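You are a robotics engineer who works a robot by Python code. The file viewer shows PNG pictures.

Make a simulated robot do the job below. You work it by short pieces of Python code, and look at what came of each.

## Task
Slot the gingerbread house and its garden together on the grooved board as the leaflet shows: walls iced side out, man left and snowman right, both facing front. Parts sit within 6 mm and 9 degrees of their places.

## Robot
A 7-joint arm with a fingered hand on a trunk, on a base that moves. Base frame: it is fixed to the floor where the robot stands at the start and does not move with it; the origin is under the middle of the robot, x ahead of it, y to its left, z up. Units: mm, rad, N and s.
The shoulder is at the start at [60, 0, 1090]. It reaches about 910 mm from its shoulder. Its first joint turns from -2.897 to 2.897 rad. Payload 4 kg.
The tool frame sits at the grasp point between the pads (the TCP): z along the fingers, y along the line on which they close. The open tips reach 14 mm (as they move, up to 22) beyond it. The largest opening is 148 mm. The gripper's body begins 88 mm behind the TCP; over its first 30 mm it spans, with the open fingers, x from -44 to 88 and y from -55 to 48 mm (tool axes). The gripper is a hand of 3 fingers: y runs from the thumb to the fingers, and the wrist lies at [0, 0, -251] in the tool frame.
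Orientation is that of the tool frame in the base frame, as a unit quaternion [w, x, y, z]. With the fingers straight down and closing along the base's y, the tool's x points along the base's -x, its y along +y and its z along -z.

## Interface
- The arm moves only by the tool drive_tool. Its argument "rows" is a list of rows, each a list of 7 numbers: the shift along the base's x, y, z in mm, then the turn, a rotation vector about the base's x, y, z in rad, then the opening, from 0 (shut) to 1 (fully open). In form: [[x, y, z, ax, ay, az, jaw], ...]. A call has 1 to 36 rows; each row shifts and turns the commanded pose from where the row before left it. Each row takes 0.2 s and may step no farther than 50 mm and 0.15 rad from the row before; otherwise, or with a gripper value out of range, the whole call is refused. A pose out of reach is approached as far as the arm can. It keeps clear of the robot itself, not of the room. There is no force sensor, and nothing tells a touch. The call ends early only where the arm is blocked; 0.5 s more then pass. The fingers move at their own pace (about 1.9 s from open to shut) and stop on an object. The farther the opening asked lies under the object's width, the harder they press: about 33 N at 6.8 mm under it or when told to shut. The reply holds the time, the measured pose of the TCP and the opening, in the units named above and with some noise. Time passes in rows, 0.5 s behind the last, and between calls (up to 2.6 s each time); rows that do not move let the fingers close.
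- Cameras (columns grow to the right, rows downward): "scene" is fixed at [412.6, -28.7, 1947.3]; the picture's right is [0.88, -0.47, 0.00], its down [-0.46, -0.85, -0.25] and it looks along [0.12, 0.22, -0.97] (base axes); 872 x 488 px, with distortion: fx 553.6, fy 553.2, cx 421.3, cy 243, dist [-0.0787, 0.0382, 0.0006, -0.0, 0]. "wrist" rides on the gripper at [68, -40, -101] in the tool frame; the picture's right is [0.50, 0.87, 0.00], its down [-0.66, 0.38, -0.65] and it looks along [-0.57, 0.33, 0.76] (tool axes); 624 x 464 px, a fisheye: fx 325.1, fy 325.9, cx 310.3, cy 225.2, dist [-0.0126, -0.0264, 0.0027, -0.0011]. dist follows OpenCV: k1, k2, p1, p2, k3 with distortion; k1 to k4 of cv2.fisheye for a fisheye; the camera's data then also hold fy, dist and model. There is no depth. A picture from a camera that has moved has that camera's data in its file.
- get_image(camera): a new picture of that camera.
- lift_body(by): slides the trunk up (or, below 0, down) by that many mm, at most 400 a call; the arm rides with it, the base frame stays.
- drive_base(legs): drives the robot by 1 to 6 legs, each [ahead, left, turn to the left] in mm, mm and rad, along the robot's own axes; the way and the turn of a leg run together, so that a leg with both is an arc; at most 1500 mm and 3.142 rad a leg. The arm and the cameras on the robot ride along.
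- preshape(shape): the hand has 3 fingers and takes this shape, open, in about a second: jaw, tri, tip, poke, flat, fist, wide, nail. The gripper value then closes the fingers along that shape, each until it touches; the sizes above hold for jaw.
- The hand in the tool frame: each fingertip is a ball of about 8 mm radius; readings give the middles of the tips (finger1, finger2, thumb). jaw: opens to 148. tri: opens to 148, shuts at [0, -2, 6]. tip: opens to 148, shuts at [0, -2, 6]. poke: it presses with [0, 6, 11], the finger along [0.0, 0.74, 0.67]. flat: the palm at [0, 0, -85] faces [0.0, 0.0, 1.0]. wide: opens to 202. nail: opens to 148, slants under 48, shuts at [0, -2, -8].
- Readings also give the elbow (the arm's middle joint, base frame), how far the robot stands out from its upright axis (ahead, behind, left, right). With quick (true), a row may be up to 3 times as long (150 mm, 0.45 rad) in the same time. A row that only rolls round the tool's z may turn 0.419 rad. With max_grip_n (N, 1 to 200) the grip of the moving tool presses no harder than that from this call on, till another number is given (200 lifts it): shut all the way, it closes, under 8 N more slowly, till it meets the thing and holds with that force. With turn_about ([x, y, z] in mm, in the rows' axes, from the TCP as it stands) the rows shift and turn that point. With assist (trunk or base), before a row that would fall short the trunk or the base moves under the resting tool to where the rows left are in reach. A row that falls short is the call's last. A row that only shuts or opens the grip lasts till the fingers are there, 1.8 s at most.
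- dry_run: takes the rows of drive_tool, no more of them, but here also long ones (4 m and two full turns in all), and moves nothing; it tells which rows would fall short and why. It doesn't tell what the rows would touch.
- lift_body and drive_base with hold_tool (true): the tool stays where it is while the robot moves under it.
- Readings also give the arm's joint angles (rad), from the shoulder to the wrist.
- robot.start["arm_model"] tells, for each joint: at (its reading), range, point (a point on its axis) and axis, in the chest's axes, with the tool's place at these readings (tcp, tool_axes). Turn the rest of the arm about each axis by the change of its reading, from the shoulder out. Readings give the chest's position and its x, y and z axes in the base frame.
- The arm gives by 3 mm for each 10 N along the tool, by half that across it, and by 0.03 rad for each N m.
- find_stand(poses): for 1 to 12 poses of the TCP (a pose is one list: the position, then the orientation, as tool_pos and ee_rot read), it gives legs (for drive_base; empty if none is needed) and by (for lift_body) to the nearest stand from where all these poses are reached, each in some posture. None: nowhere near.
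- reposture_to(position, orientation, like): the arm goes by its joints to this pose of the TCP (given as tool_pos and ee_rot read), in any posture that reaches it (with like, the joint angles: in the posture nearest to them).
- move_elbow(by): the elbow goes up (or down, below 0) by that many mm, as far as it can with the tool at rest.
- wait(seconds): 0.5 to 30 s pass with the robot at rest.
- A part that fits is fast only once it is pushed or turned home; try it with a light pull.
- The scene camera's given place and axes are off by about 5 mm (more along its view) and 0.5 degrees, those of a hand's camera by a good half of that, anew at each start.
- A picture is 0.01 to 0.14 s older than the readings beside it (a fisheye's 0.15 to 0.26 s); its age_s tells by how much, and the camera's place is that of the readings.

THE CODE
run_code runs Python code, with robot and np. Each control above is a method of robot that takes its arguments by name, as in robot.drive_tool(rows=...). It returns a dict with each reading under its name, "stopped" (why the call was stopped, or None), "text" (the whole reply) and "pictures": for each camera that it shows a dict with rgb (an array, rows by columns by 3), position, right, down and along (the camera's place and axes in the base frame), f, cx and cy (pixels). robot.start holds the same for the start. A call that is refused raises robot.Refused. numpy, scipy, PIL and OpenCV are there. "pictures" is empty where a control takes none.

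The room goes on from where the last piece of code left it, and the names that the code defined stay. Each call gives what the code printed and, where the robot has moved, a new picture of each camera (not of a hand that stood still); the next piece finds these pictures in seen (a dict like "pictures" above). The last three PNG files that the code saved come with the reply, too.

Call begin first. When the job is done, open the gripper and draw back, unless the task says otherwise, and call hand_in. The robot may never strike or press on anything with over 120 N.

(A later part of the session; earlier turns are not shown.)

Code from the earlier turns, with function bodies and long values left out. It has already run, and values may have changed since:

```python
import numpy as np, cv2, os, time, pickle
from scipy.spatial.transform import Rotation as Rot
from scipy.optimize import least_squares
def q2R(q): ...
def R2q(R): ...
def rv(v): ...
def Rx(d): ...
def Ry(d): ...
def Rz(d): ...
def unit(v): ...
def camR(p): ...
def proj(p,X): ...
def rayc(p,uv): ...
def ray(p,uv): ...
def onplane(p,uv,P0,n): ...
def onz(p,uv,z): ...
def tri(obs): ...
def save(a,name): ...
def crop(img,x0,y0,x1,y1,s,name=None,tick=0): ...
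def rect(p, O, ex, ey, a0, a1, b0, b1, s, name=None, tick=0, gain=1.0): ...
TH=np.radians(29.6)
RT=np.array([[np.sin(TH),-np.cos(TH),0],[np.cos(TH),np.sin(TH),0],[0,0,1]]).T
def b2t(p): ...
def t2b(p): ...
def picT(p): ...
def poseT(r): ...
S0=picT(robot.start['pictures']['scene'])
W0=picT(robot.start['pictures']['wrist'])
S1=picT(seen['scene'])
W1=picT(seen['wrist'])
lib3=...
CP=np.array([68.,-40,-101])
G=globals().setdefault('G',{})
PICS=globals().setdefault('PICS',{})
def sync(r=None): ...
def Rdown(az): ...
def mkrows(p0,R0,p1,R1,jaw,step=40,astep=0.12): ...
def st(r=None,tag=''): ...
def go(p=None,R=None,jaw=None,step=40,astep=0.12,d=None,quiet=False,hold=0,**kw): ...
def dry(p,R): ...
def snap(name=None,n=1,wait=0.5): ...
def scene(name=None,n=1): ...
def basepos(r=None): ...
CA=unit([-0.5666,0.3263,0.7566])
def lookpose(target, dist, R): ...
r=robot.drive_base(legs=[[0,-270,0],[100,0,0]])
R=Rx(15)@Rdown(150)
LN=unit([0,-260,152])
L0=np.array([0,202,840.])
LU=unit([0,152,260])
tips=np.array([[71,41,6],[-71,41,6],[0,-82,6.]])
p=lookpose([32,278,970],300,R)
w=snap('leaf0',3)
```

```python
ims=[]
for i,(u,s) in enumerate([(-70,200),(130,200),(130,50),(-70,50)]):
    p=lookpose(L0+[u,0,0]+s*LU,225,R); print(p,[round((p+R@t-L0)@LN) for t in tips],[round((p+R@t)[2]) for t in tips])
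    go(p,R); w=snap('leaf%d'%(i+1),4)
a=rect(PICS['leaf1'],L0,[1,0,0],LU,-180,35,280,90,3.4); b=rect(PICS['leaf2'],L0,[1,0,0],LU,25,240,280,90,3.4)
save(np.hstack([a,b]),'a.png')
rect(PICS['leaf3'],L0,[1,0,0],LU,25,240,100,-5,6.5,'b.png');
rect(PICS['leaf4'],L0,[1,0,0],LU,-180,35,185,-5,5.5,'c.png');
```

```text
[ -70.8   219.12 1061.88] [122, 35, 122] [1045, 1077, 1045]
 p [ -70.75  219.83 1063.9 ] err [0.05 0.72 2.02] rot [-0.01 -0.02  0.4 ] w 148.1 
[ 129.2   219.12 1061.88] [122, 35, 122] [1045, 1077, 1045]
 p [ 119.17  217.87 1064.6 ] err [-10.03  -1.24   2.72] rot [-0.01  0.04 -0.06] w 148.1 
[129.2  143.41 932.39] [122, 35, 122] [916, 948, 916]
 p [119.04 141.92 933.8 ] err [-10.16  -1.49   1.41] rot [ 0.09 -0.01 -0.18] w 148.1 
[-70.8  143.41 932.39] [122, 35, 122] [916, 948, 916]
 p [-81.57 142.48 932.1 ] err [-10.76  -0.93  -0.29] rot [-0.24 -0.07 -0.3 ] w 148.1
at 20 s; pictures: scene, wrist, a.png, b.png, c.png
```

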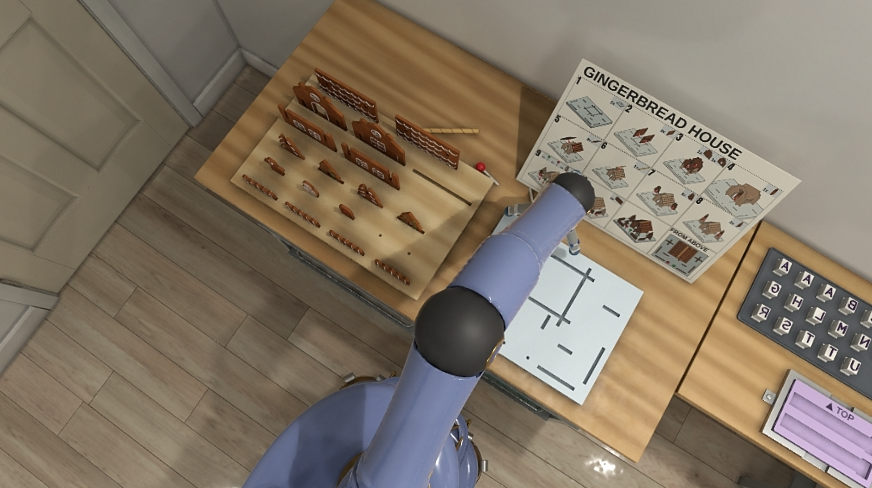

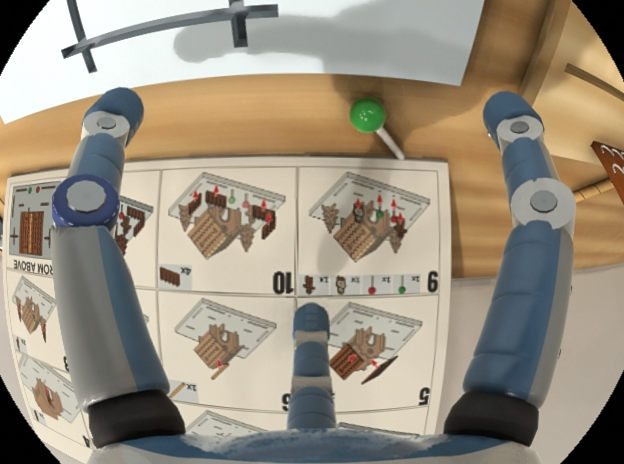

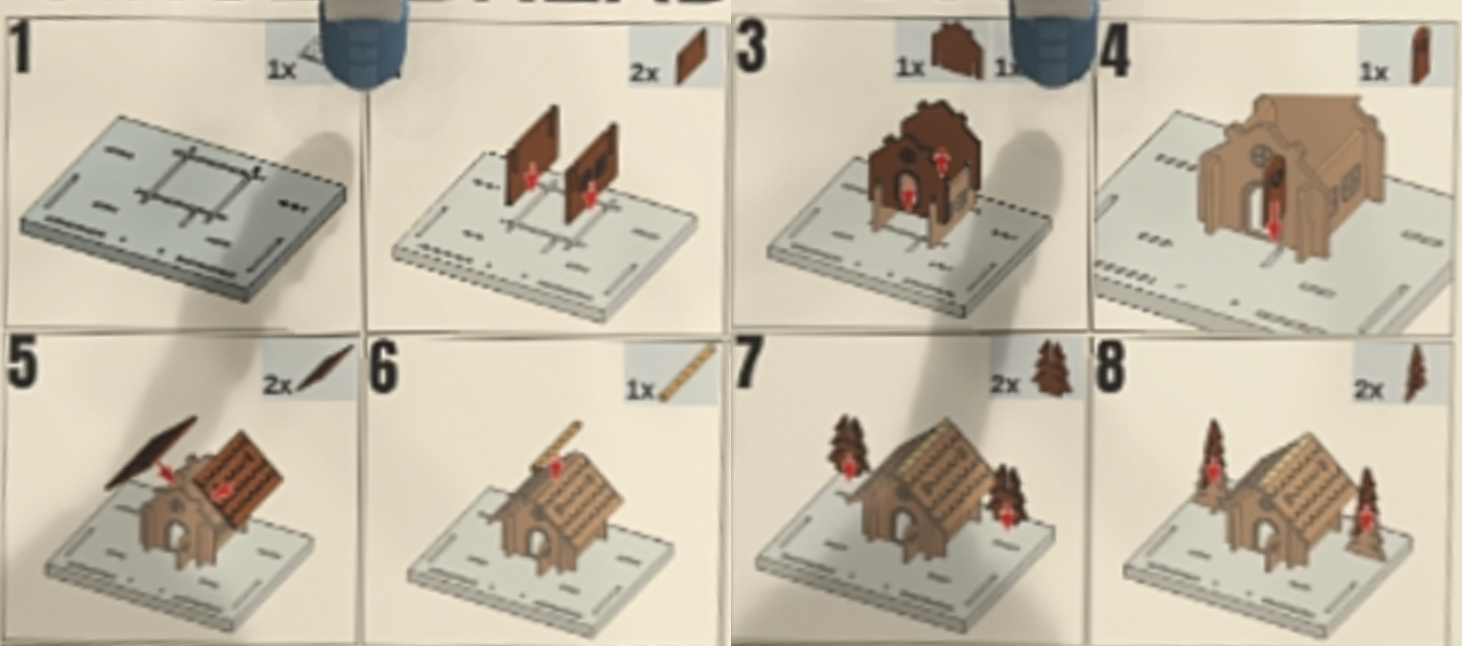

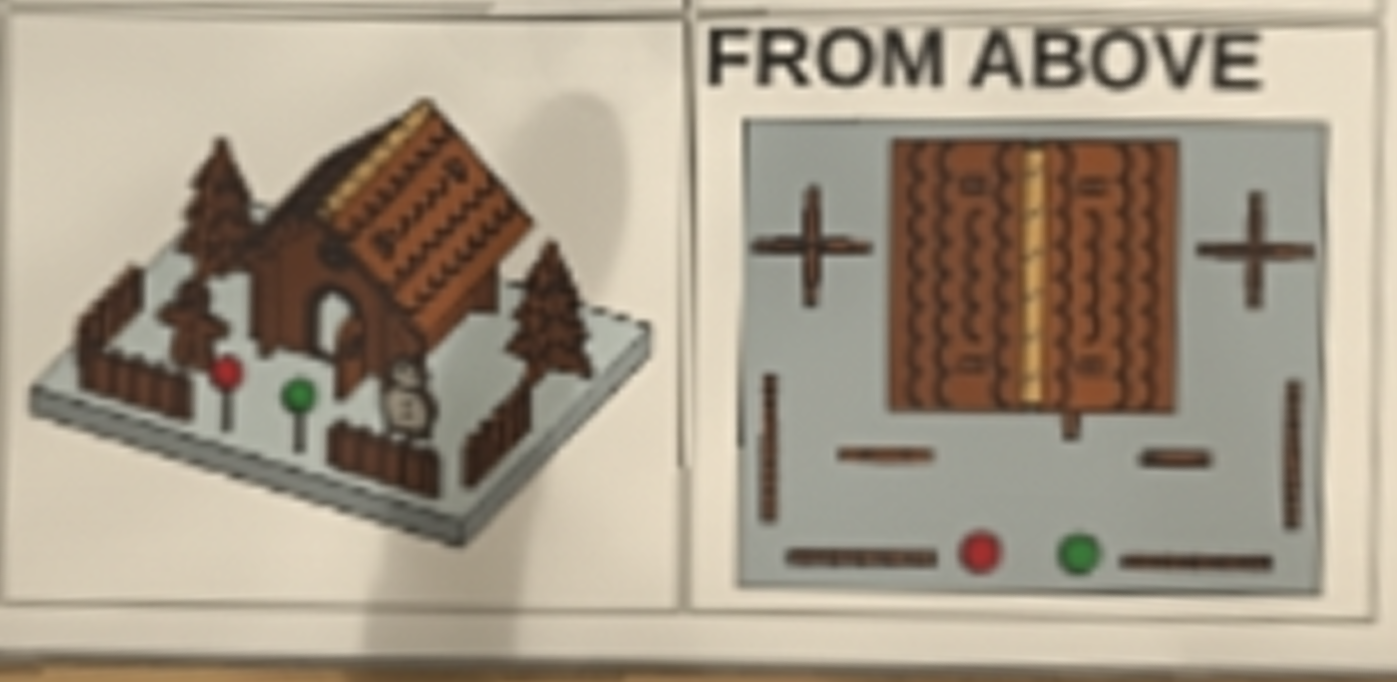

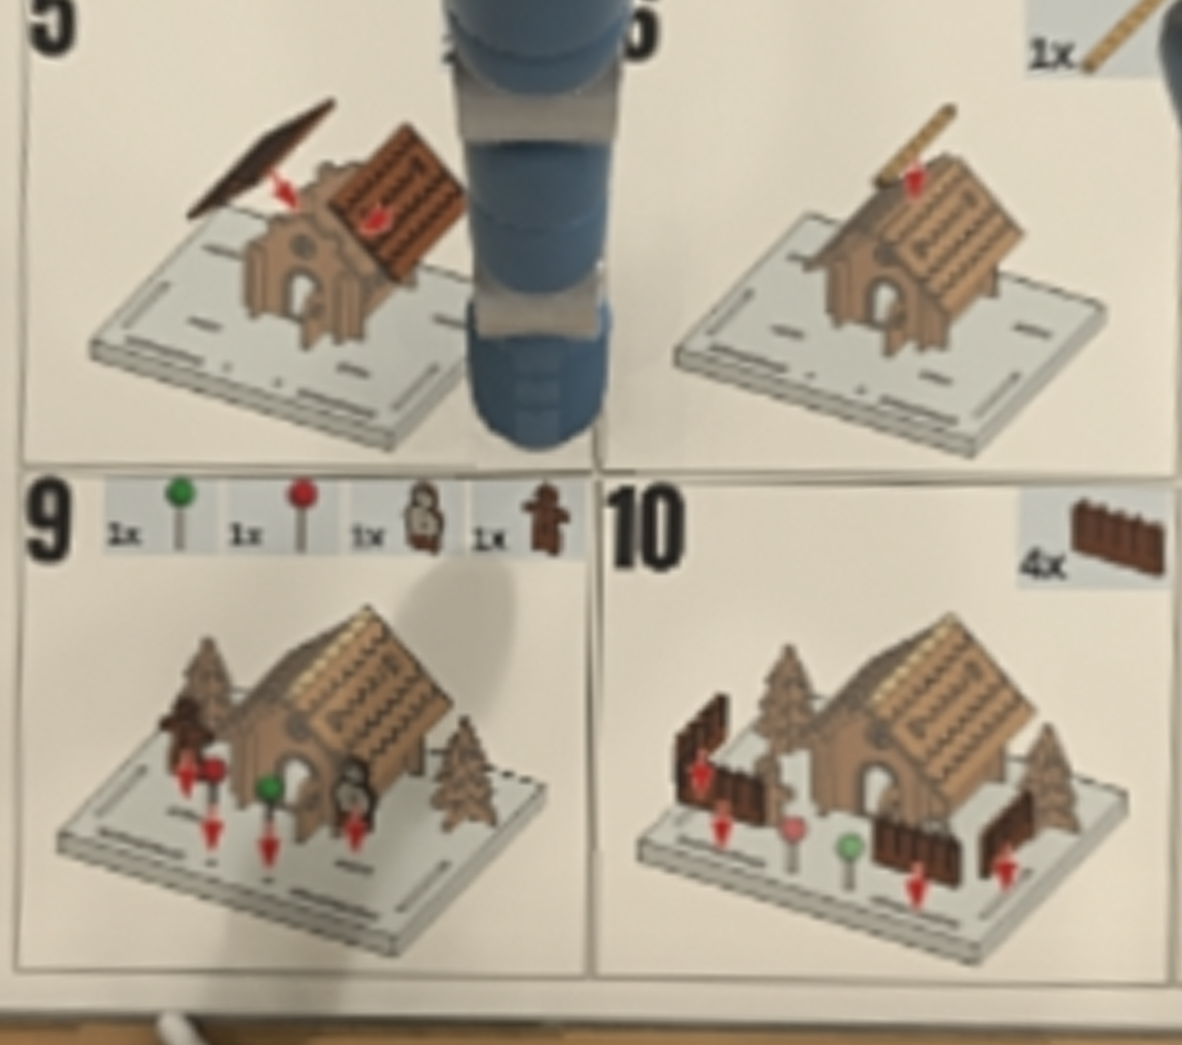

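```python
sync()
go([-20,40,1000],Rdown(150))
for i in range(10):
    r=go(d=[0.5,0,0],quiet=True)
    w=snap()
    tp=w['position']-w['tR']@CP
    CR0=np.array([[0.5,0.866,0],[-0.6553,0.3784,-0.6539],[-0.5666,0.3263,0.7566]]).T
    Rc=camR(w)@camR(dict(right=CR0[:,0],down=CR0[:,1],along=CR0[:,2])).T
    print('drive',poseT(r)[0]-G['p'],'wait',w['tp']-G['p'],'cam',w['position']-Rc@CP-G['p'],np.degrees(Rot.from_matrix(Rc@G['R'].T).as_rotvec()),np.degrees(Rot.from_matrix(w['tR']@G['R'].T).as_rotvec()))
print(r['text']); print(r.keys())
```

```text
p [ -20.81   39.08 1001.1 ] err [-0.81 -0.92  1.1 ] rot [ 0.26 -0.01  0.06] w 148.1 
drive [-1.1  -1.15  1.3 ] wait [-1.05 -1.07  1.3 ] cam [-0.3  -1.78  1.19] [0.06 0.06 0.11] [0.16 0.04 0.06]
drive [-1.5  -0.98  1.3 ] wait [0.16 0.72 2.3 ] cam [-1.27 -1.23  0.95] [ 0.25  0.09 -0.02] [0.16 0.04 0.06]
drive [-0.43  0.77  2.3 ] wait [-0.29 -0.8   0.1 ] cam [ 0.1  -1.8   0.75] [ 0.18 -0.09  0.02] [0.16 0.04 0.06]
drive [-0.79 -0.8   0.1 ] wait [-0.79 -0.8   0.1 ] cam [-0.49 -1.78  0.83] [ 0.17 -0.09  0.02] [0.16 0.04 0.06]
drive [-1.34 -0.89  0.1 ] wait [-0.82 -1.19  1.3 ] cam [ 0.13 -0.15  0.99] [ 0.21 -0.04 -0.06] [0.16 0.04 0.06]
drive [ 0.19 -1.36  2.  ] wait [ 0.11 -1.31  2.1 ] cam [-0.85 -0.21  0.04] [0.1  0.07 0.13] [0.16 0.04 0.06]
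drive [-0.34 -1.22  2.1 ] wait [-0.34 -1.22  2.1 ] cam [-1.35 -0.21  0.04] [0.1  0.06 0.14] [0.16 0.04 0.06]
drive [-0.84 -1.22  2.1 ] wait [-0.89 -1.31  2.1 ] cam [-1.85 -0.21  0.04] [0.1  0.07 0.14] [0.16 0.04 0.06]
drive [-0.56 -0.86  1.5 ] wait [-0.61 -0.94  1.4 ] cam [-1.43 -1.75  1.58] [-0.02  0.08 -0.01] [0.16 0.04 0.06]
drive [-1.11 -0.94  1.4 ] wait [-1.2 -0.9  1.4] cam [-1.94 -1.75  1.58] [-0.01  0.08 -0.01] [0.16 0.04 0.06]
clock: 29.6
tool_pos: [732.0, 33.3, 1001.4]
ee_rot: [0.001, 0.003, 1.0, 0.001]
grip_width: 148.1
shape: jaw
fingertips: [[70.0, 41.0, 6.0], [-70.8, 41.2, 6.7], [0.7, -82.4, 6.0]]
joint angles: [-0.124, 0.569, -0.354, 1.599, 0.223, 1.011, -1.346]
elbow: [447.5, -42.8, 1392.9]
joints allow a turn about the tool's z of: [4.887, -2.618]
trunk travel left (down, up): [-564.0, 26.0]
robot x, y, heading: [219.6, -182.5, 0.52]
stands out: [645.0, 348.0, 336.0, 322.0]
chest position: [218.6, -185.1, 1128.3]
chest axes: [[0.8696, 0.4938, -0.0001], [-0.4938, 0.8696, -0.0001], [0.0001, 0.0001, 1.0]]
dict_keys(['stopped', 'text', 'clock', 'tool_pos', 'ee_rot', 'grip_width', 'shape', 'fingertips', 'joint angles', 'elbow', "joints allow a turn about the tool's z of", 'trunk travel left (down, up)', 'robot x, y, heading', 'stands out', 'chest position', 'chest axes', 'pictures'])
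at 30 s; pictures: scene, wrist
```

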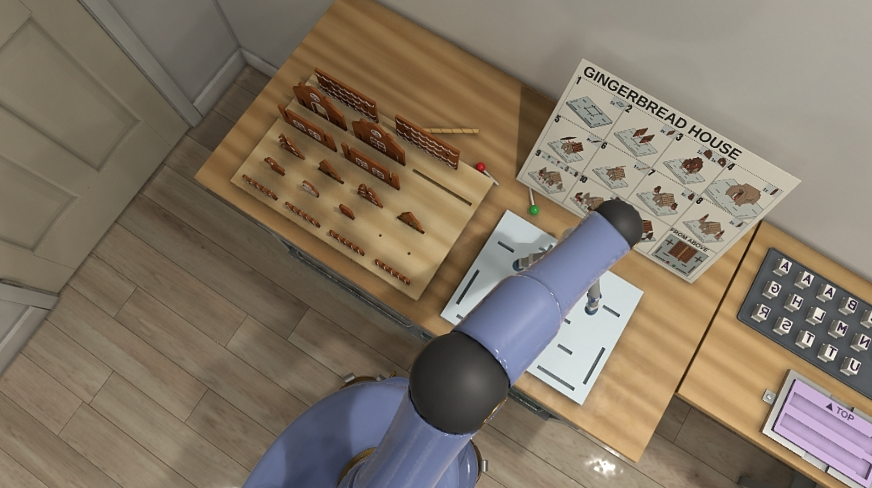

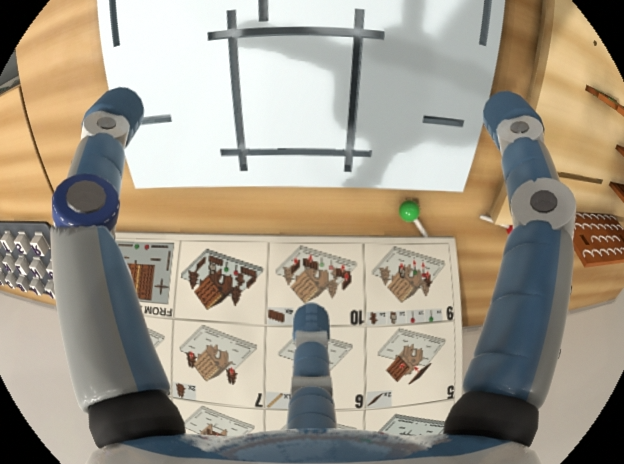

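```python
views=[((0,0,1010),150,0,0),((0,-10,1000),210,0,0),((0,0,960),240,0,0),((-60,-60,930),180,0,0),((60,-60,930),120,0,0),((0,0,1000),90,0,0),((0,0,1000),30,0,0),((0,20,980),-30,0,0),((0,30,930),0,0,0),((0,40,920),90,0,0),((0,20,1000),150,-15,0),((0,-20,980),150,20,0),((0,0,980),150,0,20),((0,0,980),150,0,-20)]
CAL=[]
for i,(p,az,rx,ry) in enumerate(views):
    R=Ry(ry)@Rx(rx)@Rdown(az)
    if i==10: go([0,-20,1000],Rdown(150),quiet=True)
    go(p,R,astep=0.14); CAL.append(snap('cal%d'%i,2,wait=0.8))
ims=[cv2.resize(c['rgb'],None,fx=.5,fy=.5,interpolation=cv2.INTER_AREA) for c in CAL]
ims+= [ims[0]*0]
save(np.vstack([np.hstack(ims[i*5:i*5+5]) for i in range(3)]),'a.png')
rect(CAL[0],[0,0,853],[1,0,0],[0,1,0],-175,175,145,-145,3.5,'b.png',tick=20);
```

```text
p [  -0.36   -0.83 1011.3 ] err [-0.36 -0.83  1.3 ] rot [0.41 0.03 0.06] w 148.1 
 p [  -0.44  -10.9  1002.9 ] err [-0.44 -0.9   2.9 ] rot [0.   0.   0.15] w 148.1 
 p [  0.19  -1.49 960.4 ] err [ 0.19 -1.49  0.4 ] rot [0.05 0.25 0.24] w 148.1 
 p [-60.71 -61.32 931.4 ] err [-0.71 -1.32  1.4 ] rot [ 0.22 -0.06 -0.17] w 148.1 
 p [ 57.78 -60.66 933.1 ] err [-2.22 -0.66  3.1 ] rot [ 0.08 -0.08 -0.34] w 148.1 
 p [ -1.89  -1.91 999.7 ] err [-1.89 -1.91 -0.3 ] rot [ 0.21 -0.14 -0.01] w 148.1 
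 p [  -1.71   -0.18 1001.4 ] err [-1.71 -0.18  1.4 ] rot [-0.11 -0.12 -0.11] w 148.1 
 p [ -0.71  19.61 981.3 ] err [-0.71 -0.39  1.3 ] rot [-0.1   0.06 -0.17] w 148.1 
 p [ -0.29  28.23 931.1 ] err [-0.29 -1.77  1.1 ] rot [-0.5  -0.1   0.06] w 148.1 
 p [ -1.42  38.19 921.6 ] err [-1.42 -1.81  1.6 ] rot [-0.18 -0.37  0.4 ] w 148.1 
 p [   0.24   18.84 1001.6 ] err [ 0.24 -1.16  1.6 ] rot [0.08 0.11 0.27] w 148.1 
 p [ -1.31 -22.95 981.9 ] err [-1.31 -2.95  1.9 ] rot [ 0.23 -0.23  0.36] w 148.1 
 p [ -0.72  -3.5  982.  ] err [-0.72 -3.5   2.  ] rot [ 0.04 -0.09  0.28] w 148.1 
 p [ -0.07  -0.53 982.8 ] err [-0.07 -0.53  2.8 ] rot [0.43 0.12 0.01] w 148.1
at 66 s; pictures: scene, wrist, a.png, b.png
```

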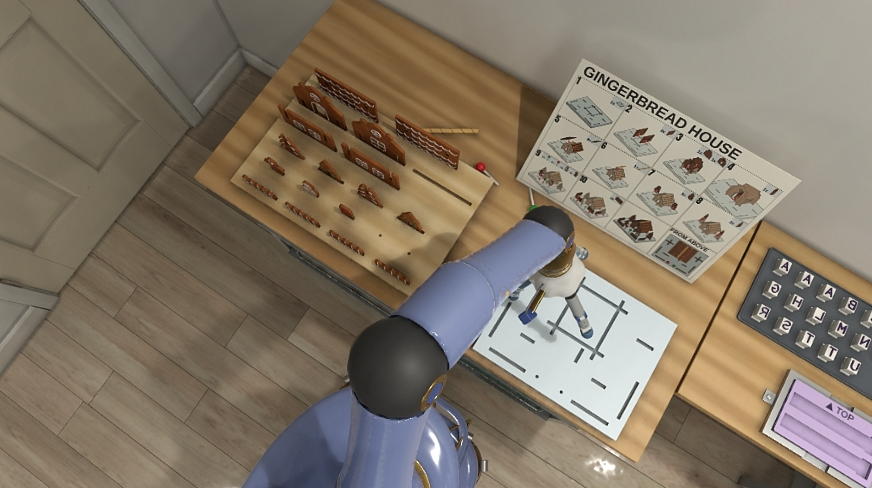

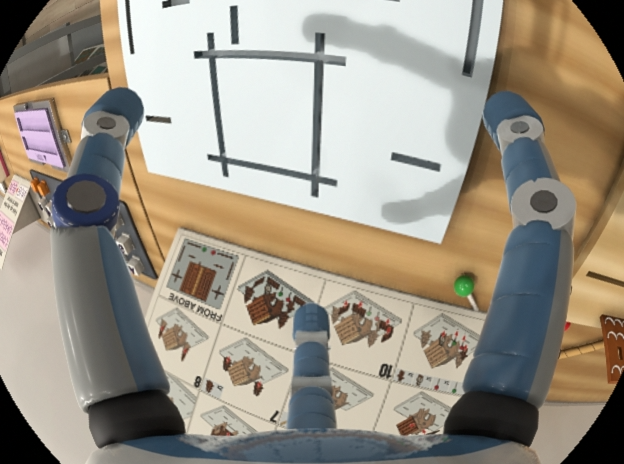

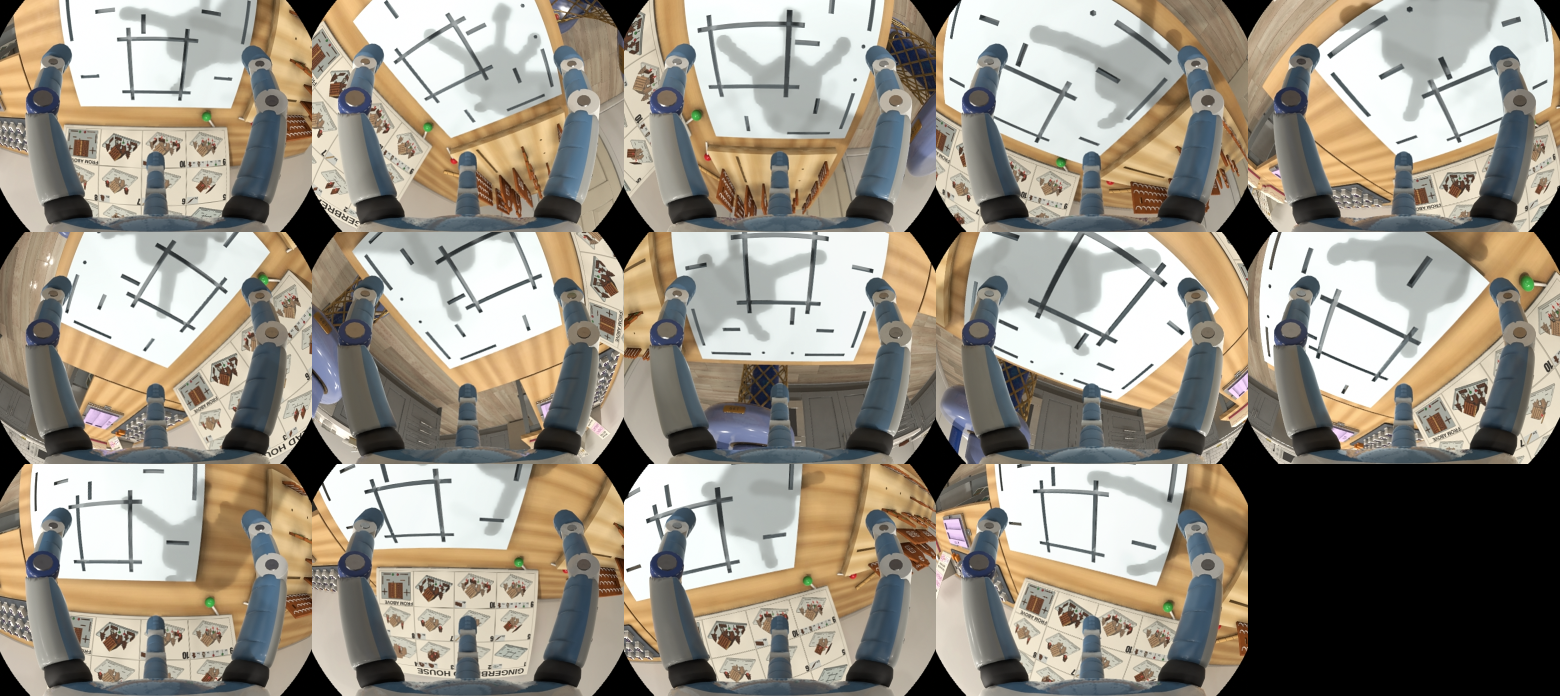

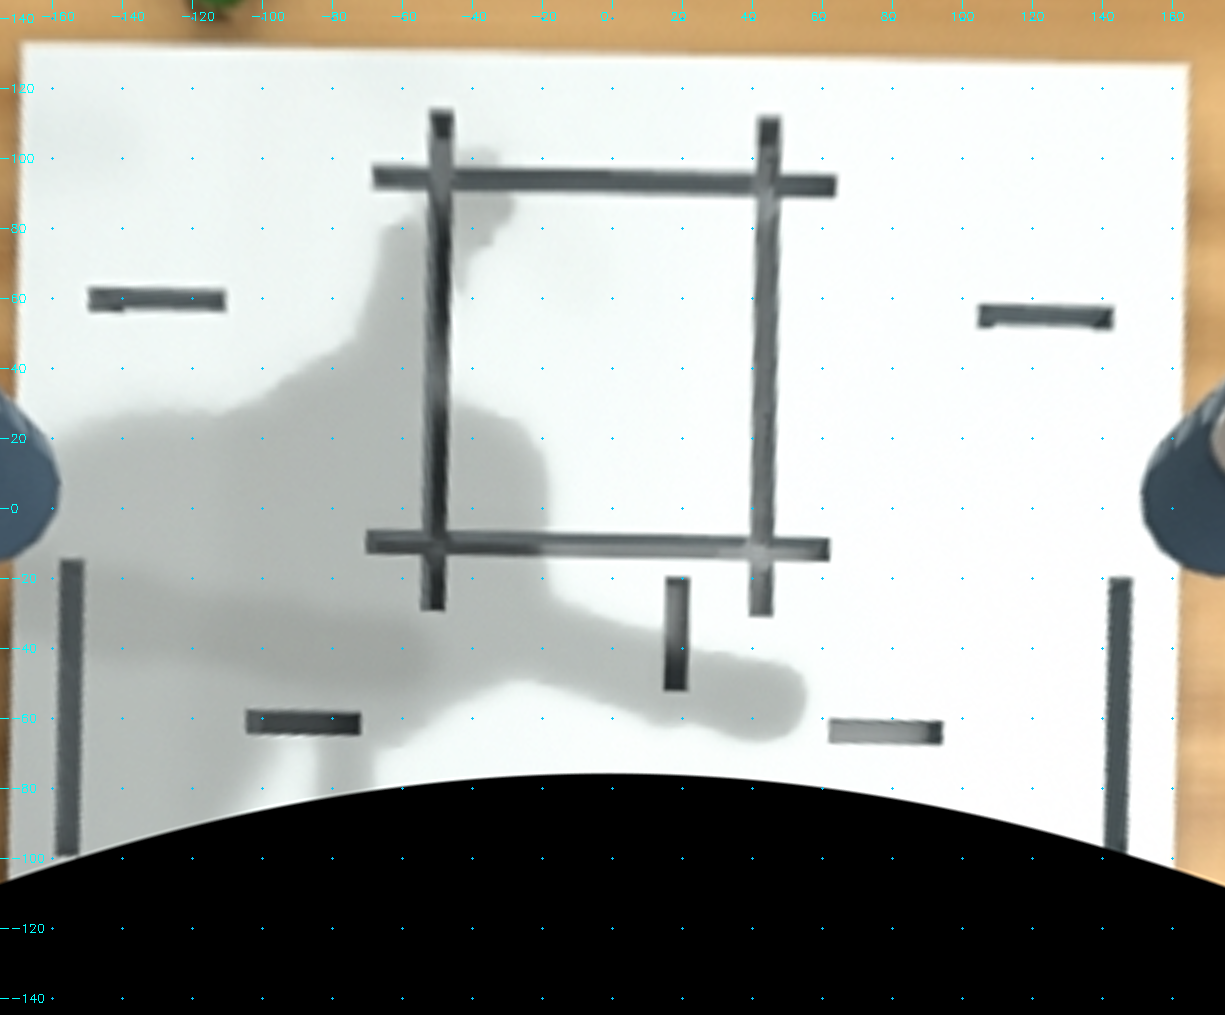

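```python
ims=[]
for i,c in enumerate(CAL):
    a=rect(c,[0,0,860],[1,0,0],[0,1,0],-220,280,200,-200,0.62)
    cv2.rectangle(a,(int(58*.62),int(72*.62)),(int(380*.62),int(330*.62)),(255,0,0),1); cv2.putText(a,str(i),(5,20),0,.7,(255,255,0),2); ims.append(a)
S2=scene('S2',2); ims.append(rect(S2,[0,0,860],[1,0,0],[0,1,0],-220,280,200,-200,0.62))
save(np.vstack([np.hstack(ims[i*5:i*5+5]) for i in range(3)]),'a.png')
print(G['r']['text'])
```

```text
clock: 65.9
tool_pos: [704.1, 0.5, 982.2]
ee_rot: [0.088, 0.003, 0.985, -0.151]
grip_width: 148.1
shape: jaw
fingertips: [[70.0, 41.0, 6.0], [-70.8, 41.2, 6.7], [0.7, -82.4, 6.0]]
joint angles: [-0.456, 0.552, -0.572, 1.827, -0.086, 0.82, -1.033]
elbow: [402.3, 0.6, 1402.9]
trunk travel left (down, up): [-564.0, 26.0]
robot x, y, heading: [219.6, -182.5, 0.52]
stands out: [605.0, 348.0, 336.0, 322.0]
chest position: [218.6, -184.5, 1128.3]
chest axes: [[0.8696, 0.4938, -0.0001], [-0.4938, 0.8696, -0.0001], [0.0, 0.0001, 1.0]]
at 66 s; pictures: a.png
```

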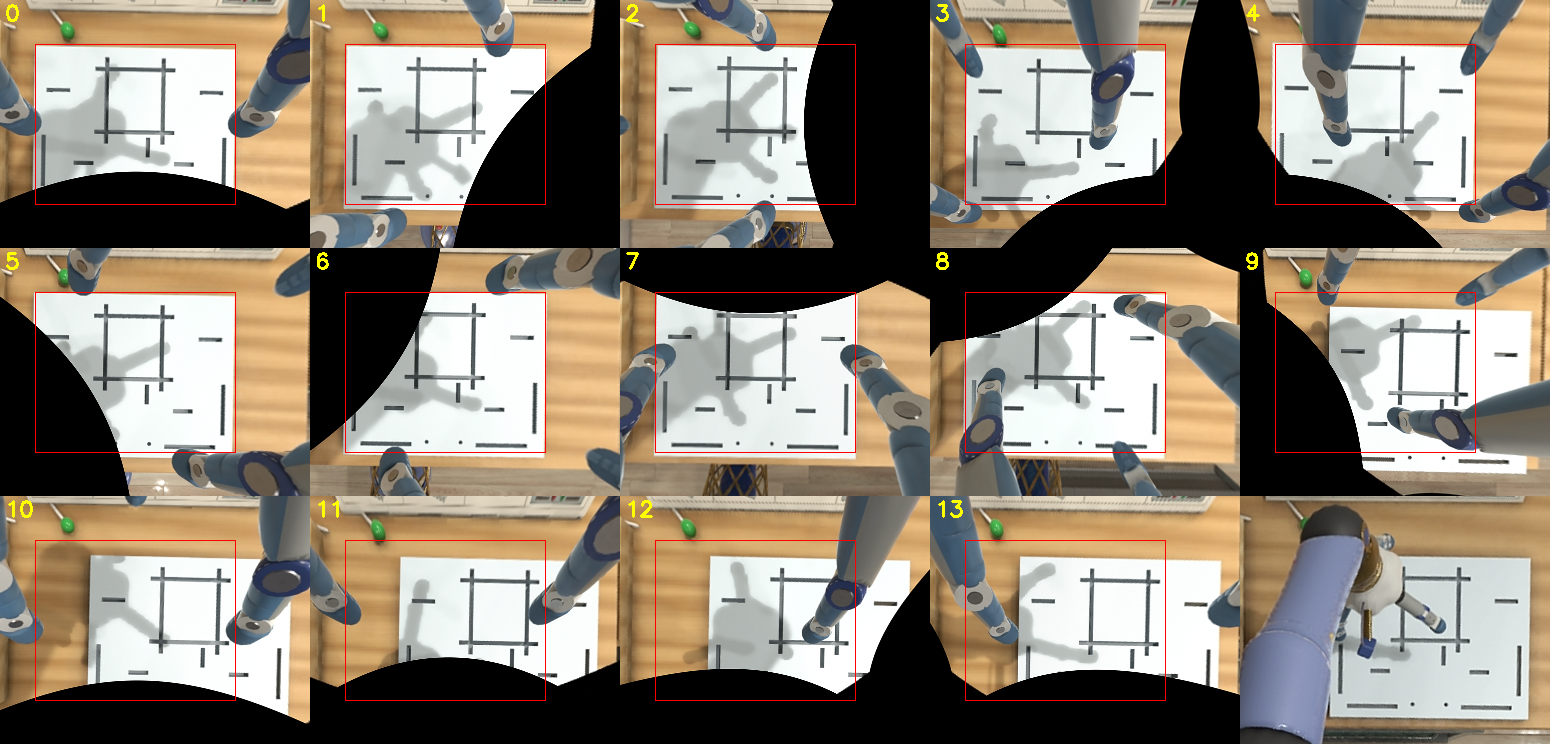

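```python
lib4 = r'''
from scipy.ndimage import map_coordinates, gaussian_filter1d
CR0=np.array([[0.5,0.8660,0],[-0.6553,0.3784,-0.6539],[-0.5666,0.3263,0.7566]]).T
u_,s_,v_=np.linalg.svd(CR0); CR0=u_@v_
def withpose(p,pos,Rc):
    q=dict(p); q['position']=np.array(pos,float); q['right'],q['down'],q['along']=Rc[:,0].copy(),Rc[:,1].copy(),Rc[:,2].copy(); return q
def findedges(p,img,X,D,N,rng=4,mask=None,thr=12,step=0.25):
    # X points, D edge directions, N directions towards the side on which img is lower. returns ok, uv, n, strength
    uv=proj(p,X); t=proj(p,X+D*0.5)-uv; t/=np.linalg.norm(t,axis=1)[:,None]+1e-9
    n=np.stack([-t[:,1],t[:,0]],1); s=np.sign(np.sum((proj(p,X+N*0.5)-uv)*n,1)); n*=s[:,None]
    ss=np.arange(-rng-1.5,rng+1.5+1e-6,step)
    pr=0
    for k in (-1,0,1):
        P=uv[:,None,:]+ss[None,:,None]*n[:,None,:]+k*0.8*t[:,None,:]
        pr=pr+map_coordinates(img,[P[...,1],P[...,0]],order=1,mode='nearest')/3
    g=-gaussian_filter1d(pr,0.6/step,axis=1,order=1)/step
    m=int(1.5/step); gi=g[:,m:-m]; i=np.argmax(gi,1)+m; a=np.arange(len(X))
    g0,g1,g2=g[a,i-1],g[a,i],g[a,i+1]; den=g0-2*g1+g2
    off=ss[i]+step*np.clip(np.where(den<0,0.5*(g0-g2)/np.minimum(den,-1e-9),0),-1,1)
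    e=uv+off[:,None]*n; H,W=img.shape
    ok=(g1>thr)&(i>m)&(i<len(ss)-m-1)&(uv[:,0]>4)&(uv[:,0]<W-5)&(uv[:,1]>4)&(uv[:,1]<H-5)
    if p['model']=='fisheye': ok&=np.hypot(uv[:,0]-312,uv[:,1]-232)<318
    if mask is not None:
        ok&=~mask[np.clip(np.round(uv[:,1]).astype(int),0,H-1),np.clip(np.round(uv[:,0]).astype(int),0,W-1)]
    return ok,e,n,g1
def rectpts(r,sp=4.0,inward=True):
    # r = cx,cy,hx,hy -> list of (side, t)
    out=[]
    for side in range(4):
        h=r[3] if side<2 else r[2]
        k=max(1,int(2*(h-1.5)/sp))
        for t in ((np.arange(k)+.5)/k*2-1)*max(h-1.5,0)/h: out.append((side,t))
    return out
def rectX(Rs,idx,side,t):
    r=Rs[idx]; sg=np.where(side%2==0,-1.,1.); v=side<2
    x=np.where(v,r[:,0]+sg*r[:,2],r[:,0]+t*r[:,2]); y=np.where(v,r[:,1]+t*r[:,3],r[:,1]+sg*r[:,3])
    z=0*x
    return np.stack([x,y,z],1),np.stack([1.*~v,1.*v,z],1),np.stack([-sg*v,-sg*~v,z],1)
def overlay(p,polys,name=None,s=2,box=None,cols=None):
    x0,y0,x1,y1=box or (0,0,p['rgb'].shape[1],p['rgb'].shape[0])
    a=crop(p['rgb'],x0,y0,x1,y1,s)
    for k,P in enumerate(polys):
        P=np.asarray(P,float); Q=np.concatenate([np.linspace(P[i],P[i+1],8) for i in range(len(P)-1)]) if len(P)>1 else P
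        uv=((proj(p,Q)-[x0,y0]+.5)*s-.5)
        c=cols[k] if cols else (0,255,0)
        if len(P)>1: cv2.polylines(a,[np.round(uv*16).astype(np.int32)],False,c,1,cv2.LINE_AA,4)
        else: cv2.circle(a,tuple(np.round(uv[0]).astype(int)),2,c,-1)
    if name: save(a,name)
    return a
'''
open('lib4.py','w').write(lib4); exec(lib4)
# mask of the open hand
stack=np.array([c['rgb'] for c in CAL]+[PICS[k]['rgb'] for k in('leaf0','leaf1','leaf3')]).astype(np.float32)
mx=np.median(stack[...,0],0); 
MOPEN=np.zeros((464,624),np.uint8)
for poly in ([(100,82),(135,82),(150,110),(130,170),(126,230),(150,320),(180,400),(195,432),(280,428),(288,300),(335,298),(342,428),(438,434),(462,385),(490,280),(503,200),(492,150),(478,110),(490,85),(525,90),(550,125),(560,170),(584,195),(578,310),(545,420),(540,463),(85,463),(80,405),(48,290),(46,190),(68,160),(78,110)],):
    cv2.fillPoly(MOPEN,[np.array(poly,np.int32)],1)
MOPEN=cv2.dilate(MOPEN,np.ones((7,7),np.uint8))>0
names=['board','wallL','wallR','gabF','gabB','door','treeL','treeR','man','snow','fenL','fenR','fenFL','fenFR']
Rs=np.array([[0,0,160,130],[-45,45,3.4,69],[45,45,3.4,69],[0,-5,64,3.4],[0,95,64,3.4],[22,-29,3.4,15.5],[-122.5,60,19,3.4],[122.5,60,19,3.4],[-80,-55,16,3.4],[80,-55,16,3.4],[-144,-54,3.4,41],[144,-54,3.4,41],[-92,-110,41,3.4],[92,-110,41,3.4]],float)
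def bX(B,X): return X@Rz(B[3]).T+B[:3]
def rpoly(r): return np.array([[r[0]+a*r[2],r[1]+b*r[3],0] for a,b in [(-1,-1),(1,-1),(1,1),(-1,1),(-1,-1)]])
BA=np.array([-3.5,-5,862,-1.08])
a=overlay(CAL[1],[bX(BA,rpoly(r)) for r in Rs],s=1.3); b=overlay(CAL[7],[bX(BA,rpoly(r)) for r in Rs],s=1.3)
save(np.hstack([a,b]),'a.png')
```

```text
at 66 s; pictures: a.png
```

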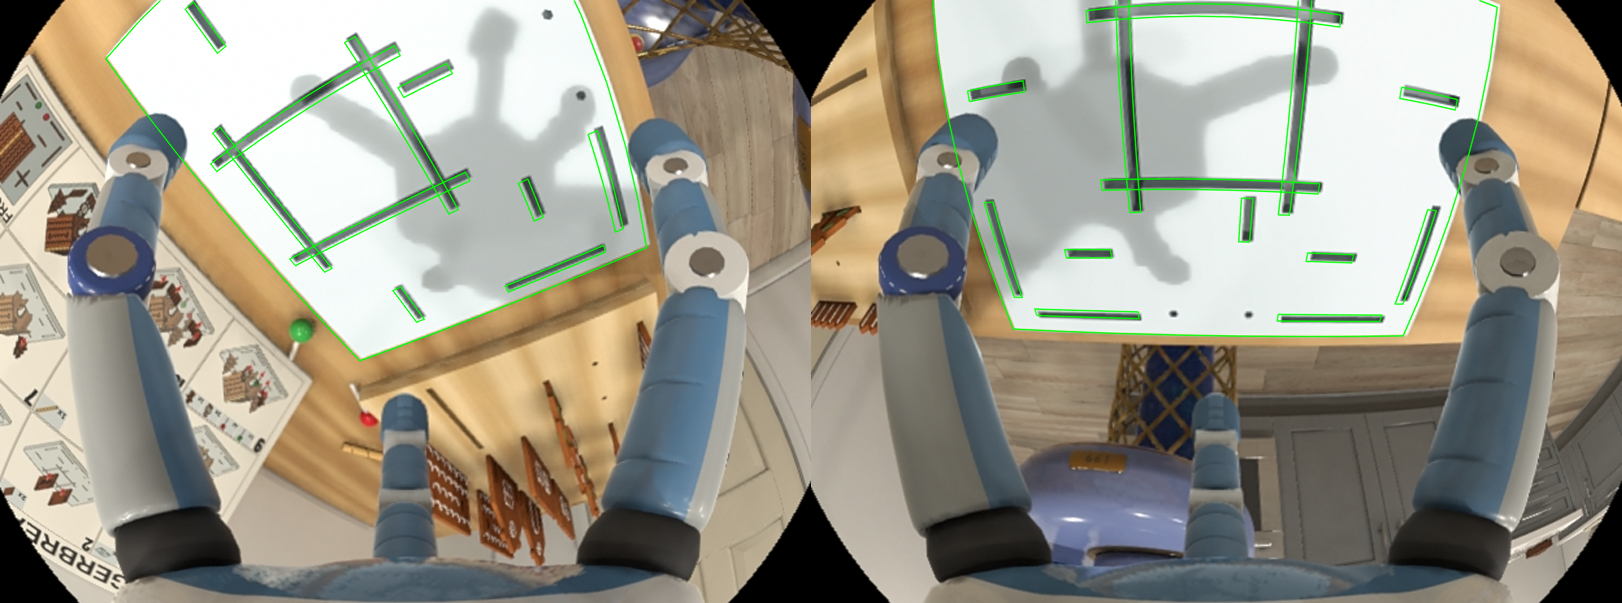

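```python
from scipy.sparse import lil_matrix
def toolmeas(c):
    Rc=camR(c)@CR0.T; pc=c['position']-Rc@CP
    return (pc+c['tp'])/2, Rot.from_matrix([Rc,c['tR']]).mean().as_matrix()
idx=[];side=[];tt=[]
for i,r in enumerate(Rs):
    for s_,t_ in rectpts(r,sp=4 if i else 8): idx.append(i);side.append(s_);tt.append(t_)
idx=np.array(idx);side=np.array(side);tt=np.array(tt)
X,D,N=rectX(Rs,idx,side,tt)
keep=np.ones(len(X),bool)
for j in range(1,5):
    keep&=~((idx!=j)&(np.abs(X[:,0]-Rs[j,0])<Rs[j,2]+2.5)&(np.abs(X[:,1]-Rs[j,1])<Rs[j,3]+2.5))
idx,side,tt=idx[keep],side[keep],tt[keep]
nv=len(CAL); TM=[toolmeas(c) for c in CAL]
x0=np.concatenate([np.zeros(6),BA,[BA[0]+88,BA[1]-24,BA[3]],[0],Rs.ravel(),np.zeros(6*nv)])
def unpack(x):
    return x[:6],x[6:10],np.array([x[10],x[11],x[8],x[12]]),x[13],x[14:70].reshape(14,4),x[70:].reshape(nv,6)
def vcam(i,he,dv):
    p,R=TM[i]; p=p+dv[:3]; R=rv(np.radians(dv[3:]))@R
    return withpose(CAL[i],p+R@(CP+he[:3]),R@rv(np.radians(he[3:]))@CR0)
x=x0.copy()
for it,rng in enumerate([6,4,3,2,2]):
    he,B1,B2,bias,Rs_,dv=unpack(x); OBS=[]
    for i,c in enumerate(CAL):
        B=B1 if i<9 else B2; X,D,N=rectX(Rs_,idx,side,tt); N=N*np.where(idx==0,-1,1)[:,None]
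        ok,e,n,g=findedges(vcam(i,he,dv[i]),c['rgb'][...,2].astype(float),bX(B,X),D@Rz(B[3]).T,N@Rz(B[3]).T,rng,MOPEN)
        OBS.append((ok,e[ok],n[ok]))
    def res(x):
        he,B1,B2,bias,Rs_,dv=unpack(x); X=rectX(Rs_,idx,side,tt)[0]; out=[]
        for i in range(nv):
            ok,e,n=OBS[i]; out.append((np.sum((proj(vcam(i,he,dv[i]),bX(B1 if i<9 else B2,X[ok]))-e)*n,1)+bias)/0.4)
        out.append((dv/[.5,.5,.5,.1,.1,.1]).ravel()); out.append(Rs_[0,:2]*100); out.append((Rs_-Rs).ravel()/5); out.append(he/[3,3,3,.4,.4,.4])
        return np.concatenate(out)
    s=least_squares(res,x,loss='soft_l1',f_scale=1.5,max_nfev=12); x=s.x
    print(it,sum(o[0].sum() for o in OBS),np.median(np.abs(s.fun))*.4)
he,B1,B2,bias,Rs_,dv=unpack(x)
print('he',he,'B1',B1,'B2',B2,'bias',bias)
for n_,r in zip(names,Rs_): print(n_,r)
for i in range(nv):
    p,R=TM[i]; p=p+dv[i,:3]; R=rv(np.radians(dv[i,3:]))@R
    print(i,dv[i],'| true-cmd',p-CAL[i]['cp'],np.degrees(Rot.from_matrix(R@CAL[i]['cR'].T).as_rotvec()))
```

```text
0 5508 0.09004004431880053
1 5589 0.08368293168786695
2 5584 0.08238173316706127
3 5584 0.08239220585946556
4 5584 0.08239623296883475
he [-2.56  1.06  3.1   0.19 -0.1  -0.25] B1 [ -3.03  -5.52 859.51  -0.63] B2 [ 84.37 -28.33 859.51  -0.93] bias 0.24458206307296065
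board [  0.     0.   159.94 129.91]
wallL [-44.97  45.02   3.47  68.91]
wallR [45.03 45.    3.49 68.87]
gabF [ 0.01 -4.99 63.86  3.5 ]
gabB [ 0.05 95.04 63.86  3.5 ]
door [ 22.01 -28.99   3.49  15.9 ]
treeL [-122.     60.03   18.91    3.51]
treeR [122.05  60.08  18.87   3.46]
man [-80.05 -55.03  15.9    3.52]
snow [ 79.99 -55.    15.84   3.53]
fenL [-144.11  -52.04    3.56   41.  ]
fenR [144.01 -52.03   3.42  40.87]
fenFL [ -92.08 -112.16   40.98    3.5 ]
fenFR [  92.04 -112.03   40.88    3.5 ]
0 [-0.56  0.27  0.04 -0.   -0.01  0.02] | true-cmd [-0.98 -0.26  1.26] [0.16 0.02 0.  ]
1 [ 0.27 -0.26 -0.24 -0.04  0.04  0.01] | true-cmd [-0.59 -1.07  2.07] [-0.01  0.04 -0.06]
2 [-0.04 -0.07  0.92  0.01 -0.01  0.06] | true-cmd [-0.24 -1.29  1.74] [0.09 0.29 0.19]
3 [-0.09  0.09  0.46  0.03 -0.02 -0.01] | true-cmd [-1.19 -1.56  1.12] [0.19 0.03 0.01]
4 [ 0.52 -0.17 -0.83 -0.06 -0.06  0.02] | true-cmd [-1.39 -0.88  1.45] [ 0.06 -0.18 -0.09]
5 [-0.05  0.04 -0.36  0.02 -0.02  0.04] | true-cmd [-2.21 -1.46  1.5 ] [ 0.24 -0.16  0.06]
6 [ 0.04 -0.73 -0.32  0.    0.02 -0.05] | true-cmd [-1.43 -0.41  1.27] [-0.15 -0.09  0.09]
7 [-0.13  0.56 -0.09 -0.02  0.02 -0.1 ] | true-cmd [-0.3   0.08  1.16] [-0.05  0.09 -0.01]
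8 [ 0.04  0.17 -0.07  0.04  0.02 -0.02] | true-cmd [-0.78 -0.95  0.93] [-0.35  0.   -0.13]
9 [ 0.12 -0.2   0.19 -0.13  0.08  0.02] | true-cmd [-1.09 -1.82  1.44] [-0.19 -0.22  0.23]
10 [-0.8  -0.45  0.12 -0.06  0.01 -0.  ] | true-cmd [-1.14 -1.04  1.78] [0.12 0.17 0.17]
11 [-0.04  0.08  0.15  0.09  0.02  0.01] | true-cmd [-1.43 -2.54  1.56] [ 0.16 -0.25  0.36]
12 [ 0.4   0.11  0.57  0.11  0.06 -0.05] | true-cmd [-0.95 -2.38  2.27] [ 0.21 -0.13  0.28]
13 [ 0.12  0.46 -0.39  0.01  0.06  0.02] | true-cmd [-1.07 -1.97  1.77] [ 0.14 -0.06  0.11]
at 66 s; pictures: none, as the robot has not moved
```

```python
lib5 = r'''
HE=np.array([-2.56,1.06,3.1,0.19,-0.1,-0.25])
CPT=CP+HE[:3]; CRT=rv(np.radians(HE[3:]))@CR0
BN=['board','wallL','wallR','gabF','gabB','door','treeL','treeR','man','snow','fenL','fenR','fenFL','fenFR']
BR=np.array([[0,0,160,130],[-45,45,3.5,69],[45,45,3.5,69],[0,-5,64,3.5],[0,95,64,3.5],[22,-29,3.5,16],[-122,60,19,3.5],[122,60,19,3.5],[-80,-55,16,3.5],[80,-55,16,3.5],[-144,-52,3.5,41],[144,-52,3.5,41],[-92,-112,41,3.5],[92,-112,41,3.5]],float)
def bX(B,X): return np.asarray(X,float)@Rz(B[3]).T+B[:3]
def bXi(B,X): return (np.asarray(X,float)-B[:3])@Rz(B[3])
def rpoly(r): return np.array([[r[0]+a*r[2],r[1]+b*r[3],0] for a,b in [(-1,-1),(1,-1),(1,1),(-1,1),(-1,-1)]])
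def toolmeas(c):
    Rc=camR(c)@CR0.T; pc=c['position']-Rc@CP
    return (pc+c['tp'])/2, Rot.from_matrix([Rc,c['tR']]).mean().as_matrix()
def attool(c,p,R):
    q=withpose(c,p+R@CPT,R@CRT); q['P']=np.array(p,float); q['R']=R; return q
def cal(c): return attool(c,*toolmeas(c))
def intool(c): return attool(c,np.zeros(3),np.eye(3))
def shot(name=None,n=1,wait=0.6):
    c=cal(snap(None,n,wait))
    if name: PICS[name]=c; pickle.dump(c,open('pics/'+name+'.pk','wb'))
    return c
'''
open('lib5.py','w').write(lib5); exec(lib5)
np.save('mopen.npy',MOPEN)
BB=B2.copy()
go([-80,-100,1090],Rdown(150))
r=robot.drive_base(legs=[[0,280,0]]); sync(); print(basepos(),G['p'])
RK=[]
for i,(p,az,rx) in enumerate([((-400,-60,1060),150,0),((-510,-110,1010),150,10),((-330,-110,1010),150,10),((-330,20,1050),150,5),((-510,20,1050),150,5)]):
    go(p,Rx(rx)@Rdown(az)); RK.append(shot('rk%d'%i,3))
save(np.vstack([np.hstack([RK[i]['rgb'][::-1,::-1] for i in (1,2)]),np.hstack([RK[i]['rgb'][::-1,::-1] for i in (4,3)])]),'a.png')
rect(RK[0],[0,0,860],[1,0,0],[0,1,0],-660,-160,180,-170,2.6,'b.png',tick=50);
```

```text
p [ -81.18 -100.18 1090.9 ] err [-1.18 -0.18  0.9 ] rot [ 0.28 -0.43  0.17] w 148.1 
(array([-359.7 , -515.16]), np.float64(0.0792137877766406)) [-359.22 -101.51 1091.5 ]
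 p [-398.44  -59.8  1059.8 ] err [ 1.56  0.2  -0.2 ] rot [-0.17 -0.3   0.17] w 148.1 
 p [-508.6  -110.39 1009.5 ] err [ 1.4  -0.39 -0.5 ] rot [-0.14 -0.07 -0.3 ] w 148.1 
 p [-328.96 -109.39 1009.9 ] err [ 1.04  0.61 -0.1 ] rot [-0.16  0.33 -0.15] w 148.1 
 p [-329.7    21.11 1050.9 ] err [0.3  1.11 0.9 ] rot [-0.63  0.02 -0.17] w 148.1 
 p [-509.65   20.17 1049.8 ] err [ 0.35  0.17 -0.2 ] rot [-0.39 -0.25 -0.3 ] w 148.1
at 79 s; pictures: scene, wrist, a.png, b.png
```

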